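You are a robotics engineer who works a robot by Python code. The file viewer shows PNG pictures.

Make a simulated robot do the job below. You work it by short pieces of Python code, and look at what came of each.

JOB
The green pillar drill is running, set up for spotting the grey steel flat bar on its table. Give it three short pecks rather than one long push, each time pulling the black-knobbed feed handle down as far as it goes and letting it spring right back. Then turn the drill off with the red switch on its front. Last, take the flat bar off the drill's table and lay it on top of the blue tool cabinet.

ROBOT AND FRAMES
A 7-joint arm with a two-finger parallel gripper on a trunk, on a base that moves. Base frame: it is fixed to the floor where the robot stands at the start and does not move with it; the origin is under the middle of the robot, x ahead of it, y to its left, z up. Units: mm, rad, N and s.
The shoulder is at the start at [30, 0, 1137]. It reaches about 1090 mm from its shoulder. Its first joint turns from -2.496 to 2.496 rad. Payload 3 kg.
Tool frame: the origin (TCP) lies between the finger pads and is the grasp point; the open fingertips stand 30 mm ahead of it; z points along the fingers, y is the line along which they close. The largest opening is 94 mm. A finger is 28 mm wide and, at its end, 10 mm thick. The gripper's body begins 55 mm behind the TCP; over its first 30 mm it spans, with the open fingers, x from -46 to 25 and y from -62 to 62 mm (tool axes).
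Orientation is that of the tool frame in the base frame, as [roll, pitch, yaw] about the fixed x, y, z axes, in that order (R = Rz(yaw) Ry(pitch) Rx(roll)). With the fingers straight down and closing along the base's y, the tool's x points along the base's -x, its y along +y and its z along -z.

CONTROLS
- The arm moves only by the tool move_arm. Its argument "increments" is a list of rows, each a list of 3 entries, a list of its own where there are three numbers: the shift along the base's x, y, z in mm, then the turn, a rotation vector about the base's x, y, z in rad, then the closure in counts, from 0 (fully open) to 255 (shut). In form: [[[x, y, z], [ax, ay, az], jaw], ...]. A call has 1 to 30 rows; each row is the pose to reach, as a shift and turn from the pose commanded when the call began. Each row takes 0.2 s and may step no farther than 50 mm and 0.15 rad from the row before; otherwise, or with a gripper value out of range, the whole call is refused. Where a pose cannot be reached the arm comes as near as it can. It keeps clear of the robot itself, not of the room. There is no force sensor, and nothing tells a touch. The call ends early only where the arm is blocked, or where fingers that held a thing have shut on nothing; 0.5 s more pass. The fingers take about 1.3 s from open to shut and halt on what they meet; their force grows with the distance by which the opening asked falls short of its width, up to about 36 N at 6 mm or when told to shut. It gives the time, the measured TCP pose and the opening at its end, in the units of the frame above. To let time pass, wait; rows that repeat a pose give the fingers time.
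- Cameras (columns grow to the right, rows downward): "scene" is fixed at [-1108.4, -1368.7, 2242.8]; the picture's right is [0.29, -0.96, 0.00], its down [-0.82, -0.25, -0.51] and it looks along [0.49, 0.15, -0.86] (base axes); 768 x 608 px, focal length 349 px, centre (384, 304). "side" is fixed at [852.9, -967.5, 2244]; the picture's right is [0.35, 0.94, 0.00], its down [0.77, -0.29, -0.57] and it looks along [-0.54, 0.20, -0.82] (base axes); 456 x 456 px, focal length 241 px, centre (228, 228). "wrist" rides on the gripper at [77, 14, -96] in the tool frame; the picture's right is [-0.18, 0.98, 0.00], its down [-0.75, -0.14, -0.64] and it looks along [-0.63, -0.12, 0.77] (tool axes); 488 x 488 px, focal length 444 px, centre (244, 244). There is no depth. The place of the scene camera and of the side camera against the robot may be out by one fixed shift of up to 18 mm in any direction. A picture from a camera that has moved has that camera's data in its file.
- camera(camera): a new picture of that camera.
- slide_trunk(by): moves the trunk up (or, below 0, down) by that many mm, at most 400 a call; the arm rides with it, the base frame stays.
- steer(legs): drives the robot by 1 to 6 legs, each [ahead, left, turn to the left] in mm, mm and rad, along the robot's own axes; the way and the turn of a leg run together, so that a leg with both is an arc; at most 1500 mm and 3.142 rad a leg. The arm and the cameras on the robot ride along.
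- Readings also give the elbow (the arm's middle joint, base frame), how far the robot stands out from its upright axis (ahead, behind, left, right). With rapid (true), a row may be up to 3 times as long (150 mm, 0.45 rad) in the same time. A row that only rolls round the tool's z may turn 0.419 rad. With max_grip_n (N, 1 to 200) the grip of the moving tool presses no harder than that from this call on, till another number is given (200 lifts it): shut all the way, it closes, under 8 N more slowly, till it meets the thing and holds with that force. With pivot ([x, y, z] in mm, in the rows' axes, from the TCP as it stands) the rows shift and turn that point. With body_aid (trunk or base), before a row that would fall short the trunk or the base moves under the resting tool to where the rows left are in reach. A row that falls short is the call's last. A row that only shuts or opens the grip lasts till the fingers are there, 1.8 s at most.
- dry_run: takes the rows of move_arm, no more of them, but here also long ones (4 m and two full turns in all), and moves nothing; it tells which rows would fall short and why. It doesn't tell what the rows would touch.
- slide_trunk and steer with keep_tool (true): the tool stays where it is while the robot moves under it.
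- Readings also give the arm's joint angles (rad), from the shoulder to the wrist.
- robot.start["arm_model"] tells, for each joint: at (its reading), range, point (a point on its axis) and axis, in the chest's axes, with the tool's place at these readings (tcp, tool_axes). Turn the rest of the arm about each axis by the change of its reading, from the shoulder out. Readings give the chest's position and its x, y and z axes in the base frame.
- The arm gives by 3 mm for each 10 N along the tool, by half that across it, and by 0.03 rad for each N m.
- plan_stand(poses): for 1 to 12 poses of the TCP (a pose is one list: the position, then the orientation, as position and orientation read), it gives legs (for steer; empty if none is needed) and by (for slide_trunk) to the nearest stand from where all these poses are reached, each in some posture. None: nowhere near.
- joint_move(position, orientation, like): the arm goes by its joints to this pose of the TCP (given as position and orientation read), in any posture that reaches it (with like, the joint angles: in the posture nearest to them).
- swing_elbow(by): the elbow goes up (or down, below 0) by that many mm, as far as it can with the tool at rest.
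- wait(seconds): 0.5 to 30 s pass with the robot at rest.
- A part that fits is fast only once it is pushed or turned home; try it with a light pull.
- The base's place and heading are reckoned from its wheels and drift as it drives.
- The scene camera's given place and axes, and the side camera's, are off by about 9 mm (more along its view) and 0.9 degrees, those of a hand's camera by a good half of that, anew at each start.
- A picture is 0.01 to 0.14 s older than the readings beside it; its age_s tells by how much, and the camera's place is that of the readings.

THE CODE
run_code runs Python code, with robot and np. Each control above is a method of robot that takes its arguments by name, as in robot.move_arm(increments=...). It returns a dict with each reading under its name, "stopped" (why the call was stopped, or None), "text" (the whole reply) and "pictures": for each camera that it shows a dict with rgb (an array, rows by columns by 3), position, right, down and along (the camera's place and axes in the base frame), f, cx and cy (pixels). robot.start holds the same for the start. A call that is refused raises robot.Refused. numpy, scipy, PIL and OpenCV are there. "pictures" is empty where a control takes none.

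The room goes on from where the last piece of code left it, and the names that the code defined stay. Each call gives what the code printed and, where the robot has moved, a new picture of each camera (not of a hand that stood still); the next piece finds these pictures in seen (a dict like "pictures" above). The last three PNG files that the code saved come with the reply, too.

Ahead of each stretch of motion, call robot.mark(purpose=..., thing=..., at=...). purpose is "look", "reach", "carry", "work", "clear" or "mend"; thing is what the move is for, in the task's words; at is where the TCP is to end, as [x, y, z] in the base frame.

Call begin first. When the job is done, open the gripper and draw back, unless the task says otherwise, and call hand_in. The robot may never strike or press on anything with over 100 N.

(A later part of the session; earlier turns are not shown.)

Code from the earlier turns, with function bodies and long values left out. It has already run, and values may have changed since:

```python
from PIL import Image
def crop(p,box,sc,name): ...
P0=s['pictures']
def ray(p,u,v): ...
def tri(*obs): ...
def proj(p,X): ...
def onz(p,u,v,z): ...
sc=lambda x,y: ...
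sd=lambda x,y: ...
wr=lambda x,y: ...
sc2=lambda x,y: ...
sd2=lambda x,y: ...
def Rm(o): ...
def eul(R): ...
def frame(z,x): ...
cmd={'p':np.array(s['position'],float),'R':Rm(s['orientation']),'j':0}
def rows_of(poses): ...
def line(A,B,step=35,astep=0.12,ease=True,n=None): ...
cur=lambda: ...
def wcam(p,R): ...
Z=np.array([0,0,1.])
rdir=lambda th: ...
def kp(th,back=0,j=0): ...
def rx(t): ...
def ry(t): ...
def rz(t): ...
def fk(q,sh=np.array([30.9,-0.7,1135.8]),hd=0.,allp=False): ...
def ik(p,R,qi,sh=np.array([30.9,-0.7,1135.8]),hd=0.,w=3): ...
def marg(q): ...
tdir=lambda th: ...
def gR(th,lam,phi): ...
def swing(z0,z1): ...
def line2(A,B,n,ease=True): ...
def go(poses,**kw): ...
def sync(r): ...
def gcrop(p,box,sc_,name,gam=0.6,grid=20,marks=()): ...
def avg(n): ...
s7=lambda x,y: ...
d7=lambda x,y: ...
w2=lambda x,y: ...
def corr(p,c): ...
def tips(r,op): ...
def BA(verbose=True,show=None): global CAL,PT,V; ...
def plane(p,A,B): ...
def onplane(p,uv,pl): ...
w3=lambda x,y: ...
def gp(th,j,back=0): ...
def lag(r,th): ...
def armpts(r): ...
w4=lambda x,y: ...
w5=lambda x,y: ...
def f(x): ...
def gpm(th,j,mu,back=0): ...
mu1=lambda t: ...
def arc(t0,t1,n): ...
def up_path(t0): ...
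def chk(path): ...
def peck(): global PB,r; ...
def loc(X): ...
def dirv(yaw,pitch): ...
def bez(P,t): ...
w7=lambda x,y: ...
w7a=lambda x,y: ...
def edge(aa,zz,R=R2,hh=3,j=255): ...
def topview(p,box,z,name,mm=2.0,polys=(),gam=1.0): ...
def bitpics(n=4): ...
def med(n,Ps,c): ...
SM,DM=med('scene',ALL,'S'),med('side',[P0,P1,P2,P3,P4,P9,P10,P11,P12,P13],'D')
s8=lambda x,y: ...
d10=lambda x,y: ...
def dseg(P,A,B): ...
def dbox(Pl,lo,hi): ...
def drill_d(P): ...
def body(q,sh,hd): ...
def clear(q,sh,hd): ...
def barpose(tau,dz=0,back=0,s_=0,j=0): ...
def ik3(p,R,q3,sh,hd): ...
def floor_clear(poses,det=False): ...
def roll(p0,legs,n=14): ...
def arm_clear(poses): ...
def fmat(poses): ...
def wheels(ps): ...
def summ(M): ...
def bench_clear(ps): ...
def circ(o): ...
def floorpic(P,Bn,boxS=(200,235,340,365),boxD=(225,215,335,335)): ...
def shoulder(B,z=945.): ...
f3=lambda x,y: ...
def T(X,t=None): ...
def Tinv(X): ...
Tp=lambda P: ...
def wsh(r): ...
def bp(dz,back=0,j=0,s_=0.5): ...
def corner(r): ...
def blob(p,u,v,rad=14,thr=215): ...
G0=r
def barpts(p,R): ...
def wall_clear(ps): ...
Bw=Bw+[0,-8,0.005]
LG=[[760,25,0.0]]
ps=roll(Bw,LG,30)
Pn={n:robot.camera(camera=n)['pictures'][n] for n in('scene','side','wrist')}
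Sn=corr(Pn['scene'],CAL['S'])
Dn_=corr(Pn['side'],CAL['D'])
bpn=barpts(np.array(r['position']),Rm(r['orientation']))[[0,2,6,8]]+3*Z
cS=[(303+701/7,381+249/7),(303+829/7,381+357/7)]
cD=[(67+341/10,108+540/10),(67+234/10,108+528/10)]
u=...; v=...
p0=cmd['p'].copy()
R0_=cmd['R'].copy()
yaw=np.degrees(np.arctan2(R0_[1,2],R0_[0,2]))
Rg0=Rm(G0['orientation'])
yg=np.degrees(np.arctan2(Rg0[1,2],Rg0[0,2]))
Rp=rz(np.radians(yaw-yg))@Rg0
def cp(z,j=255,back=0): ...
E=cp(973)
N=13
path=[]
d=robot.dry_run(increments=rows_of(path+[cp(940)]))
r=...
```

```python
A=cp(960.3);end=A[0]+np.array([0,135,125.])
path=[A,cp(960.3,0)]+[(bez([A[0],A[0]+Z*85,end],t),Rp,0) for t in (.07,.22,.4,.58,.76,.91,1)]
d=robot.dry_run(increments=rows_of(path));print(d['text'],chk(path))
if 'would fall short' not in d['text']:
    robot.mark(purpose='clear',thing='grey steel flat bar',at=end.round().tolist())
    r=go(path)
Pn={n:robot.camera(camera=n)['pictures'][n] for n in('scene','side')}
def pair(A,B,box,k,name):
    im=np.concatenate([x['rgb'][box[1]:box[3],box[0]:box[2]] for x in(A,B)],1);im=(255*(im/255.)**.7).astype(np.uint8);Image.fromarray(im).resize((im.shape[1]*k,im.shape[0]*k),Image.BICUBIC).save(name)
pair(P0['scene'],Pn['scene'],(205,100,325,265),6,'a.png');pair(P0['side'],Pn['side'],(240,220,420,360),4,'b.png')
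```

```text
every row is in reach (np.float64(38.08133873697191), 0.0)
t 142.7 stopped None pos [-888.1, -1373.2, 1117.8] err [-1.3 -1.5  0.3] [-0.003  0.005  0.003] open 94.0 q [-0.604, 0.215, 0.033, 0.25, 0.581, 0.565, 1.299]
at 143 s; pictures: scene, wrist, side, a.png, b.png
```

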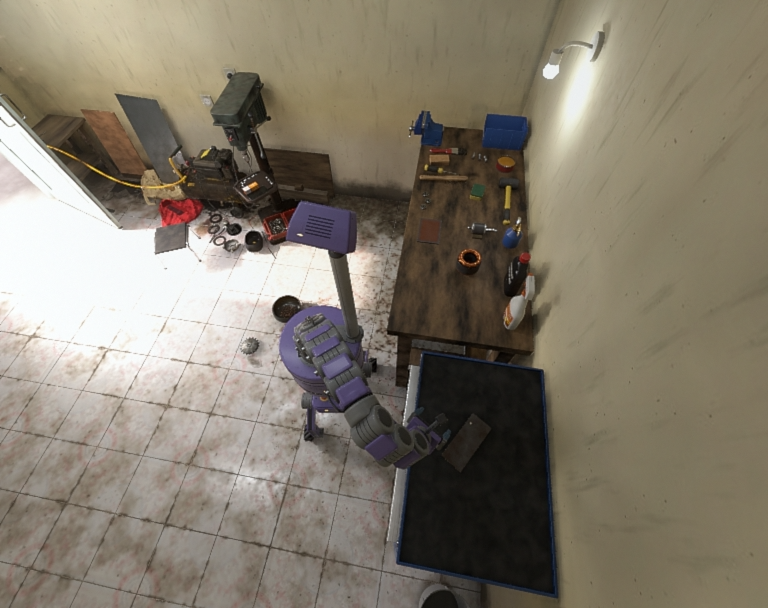

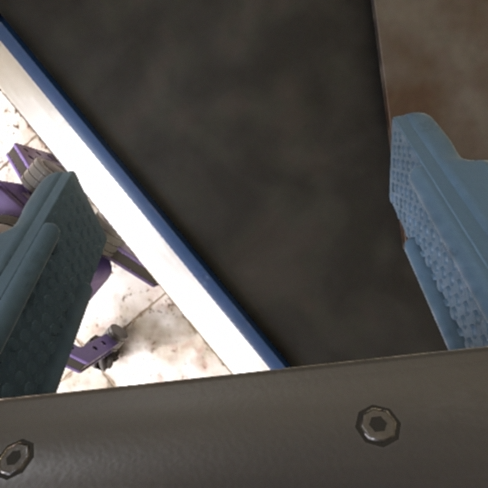

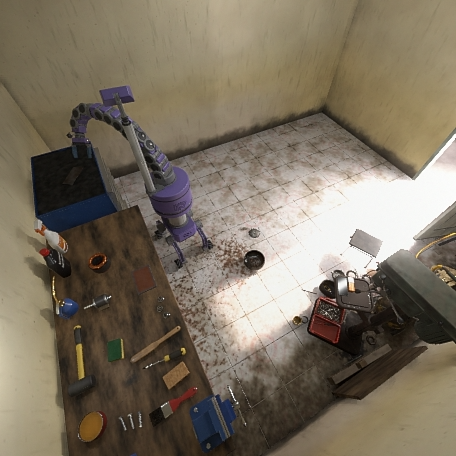

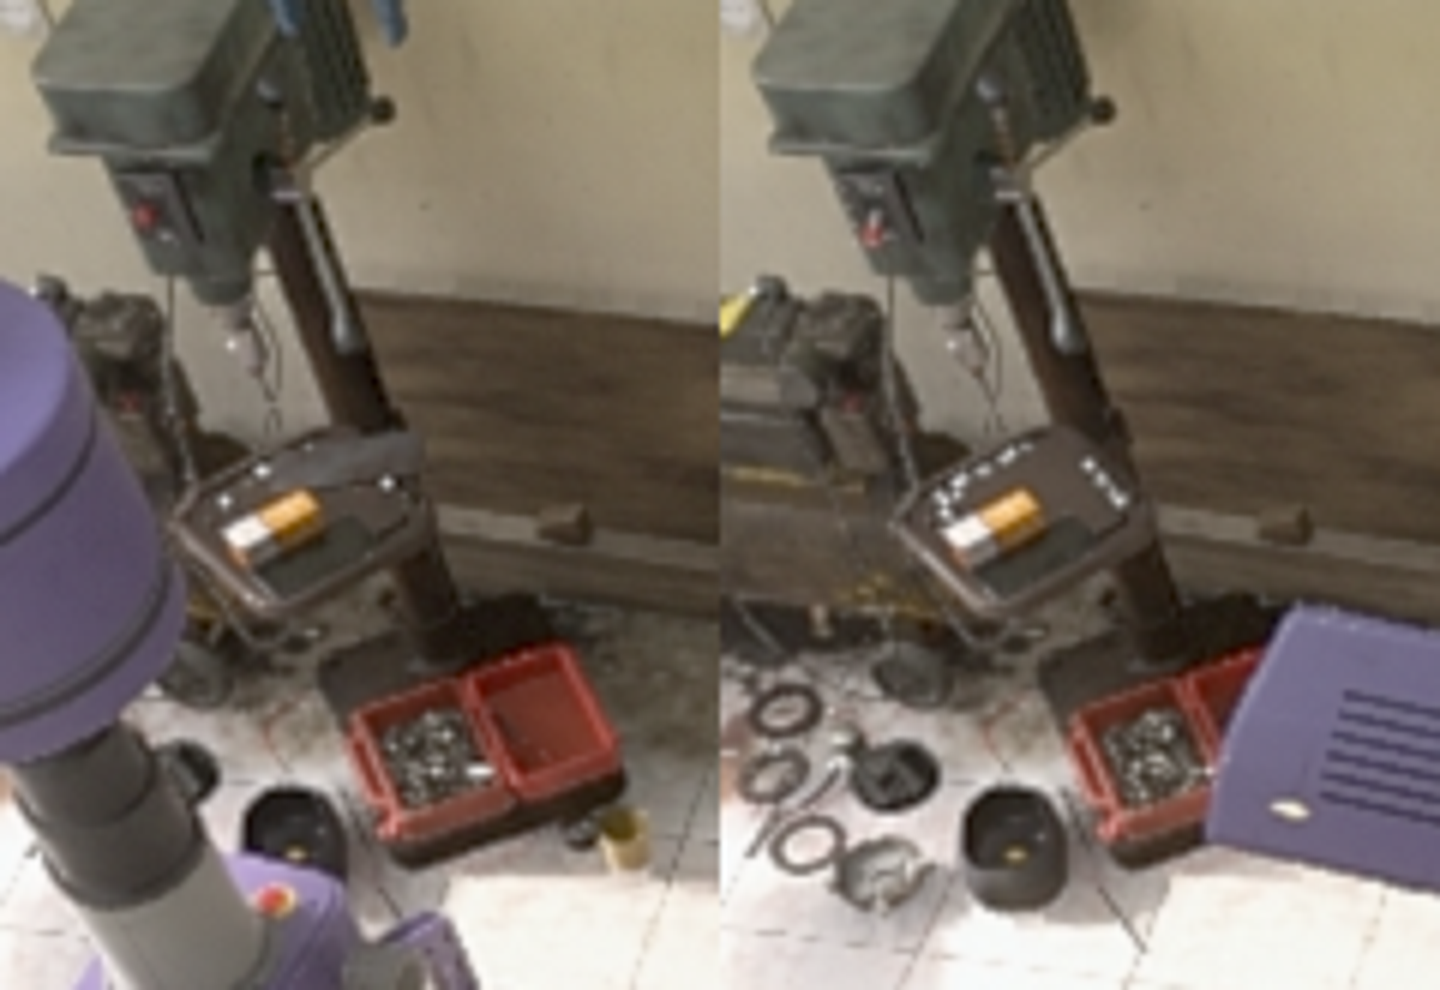

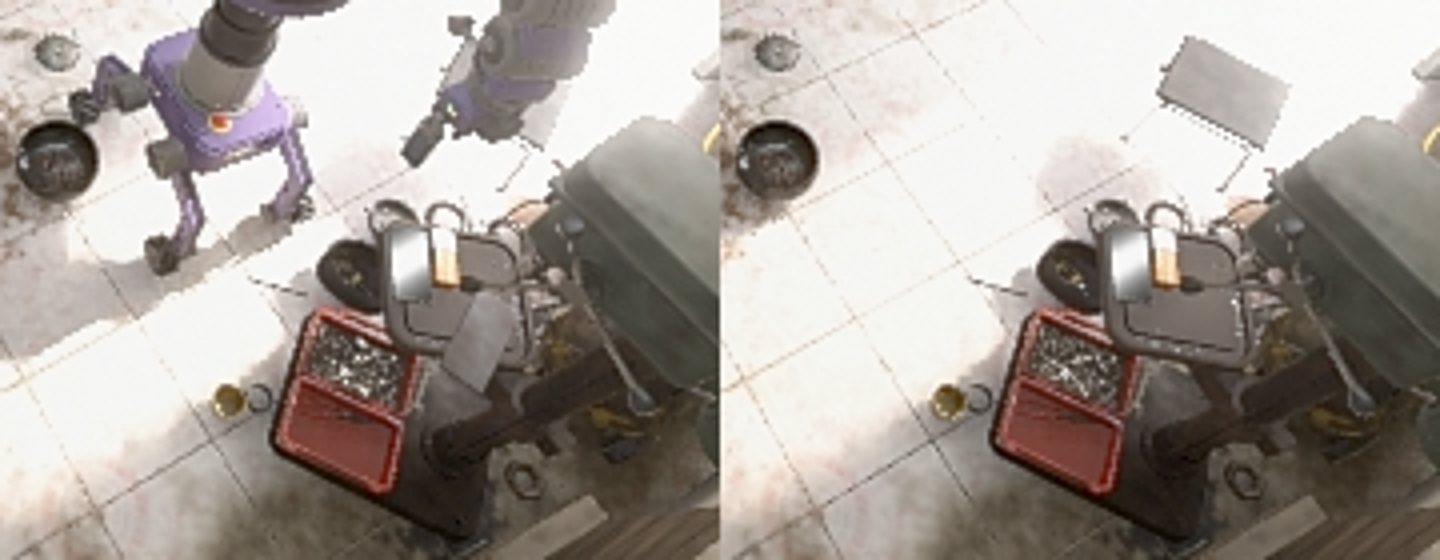

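Request:
hand_in()

```text
Handed in.
```

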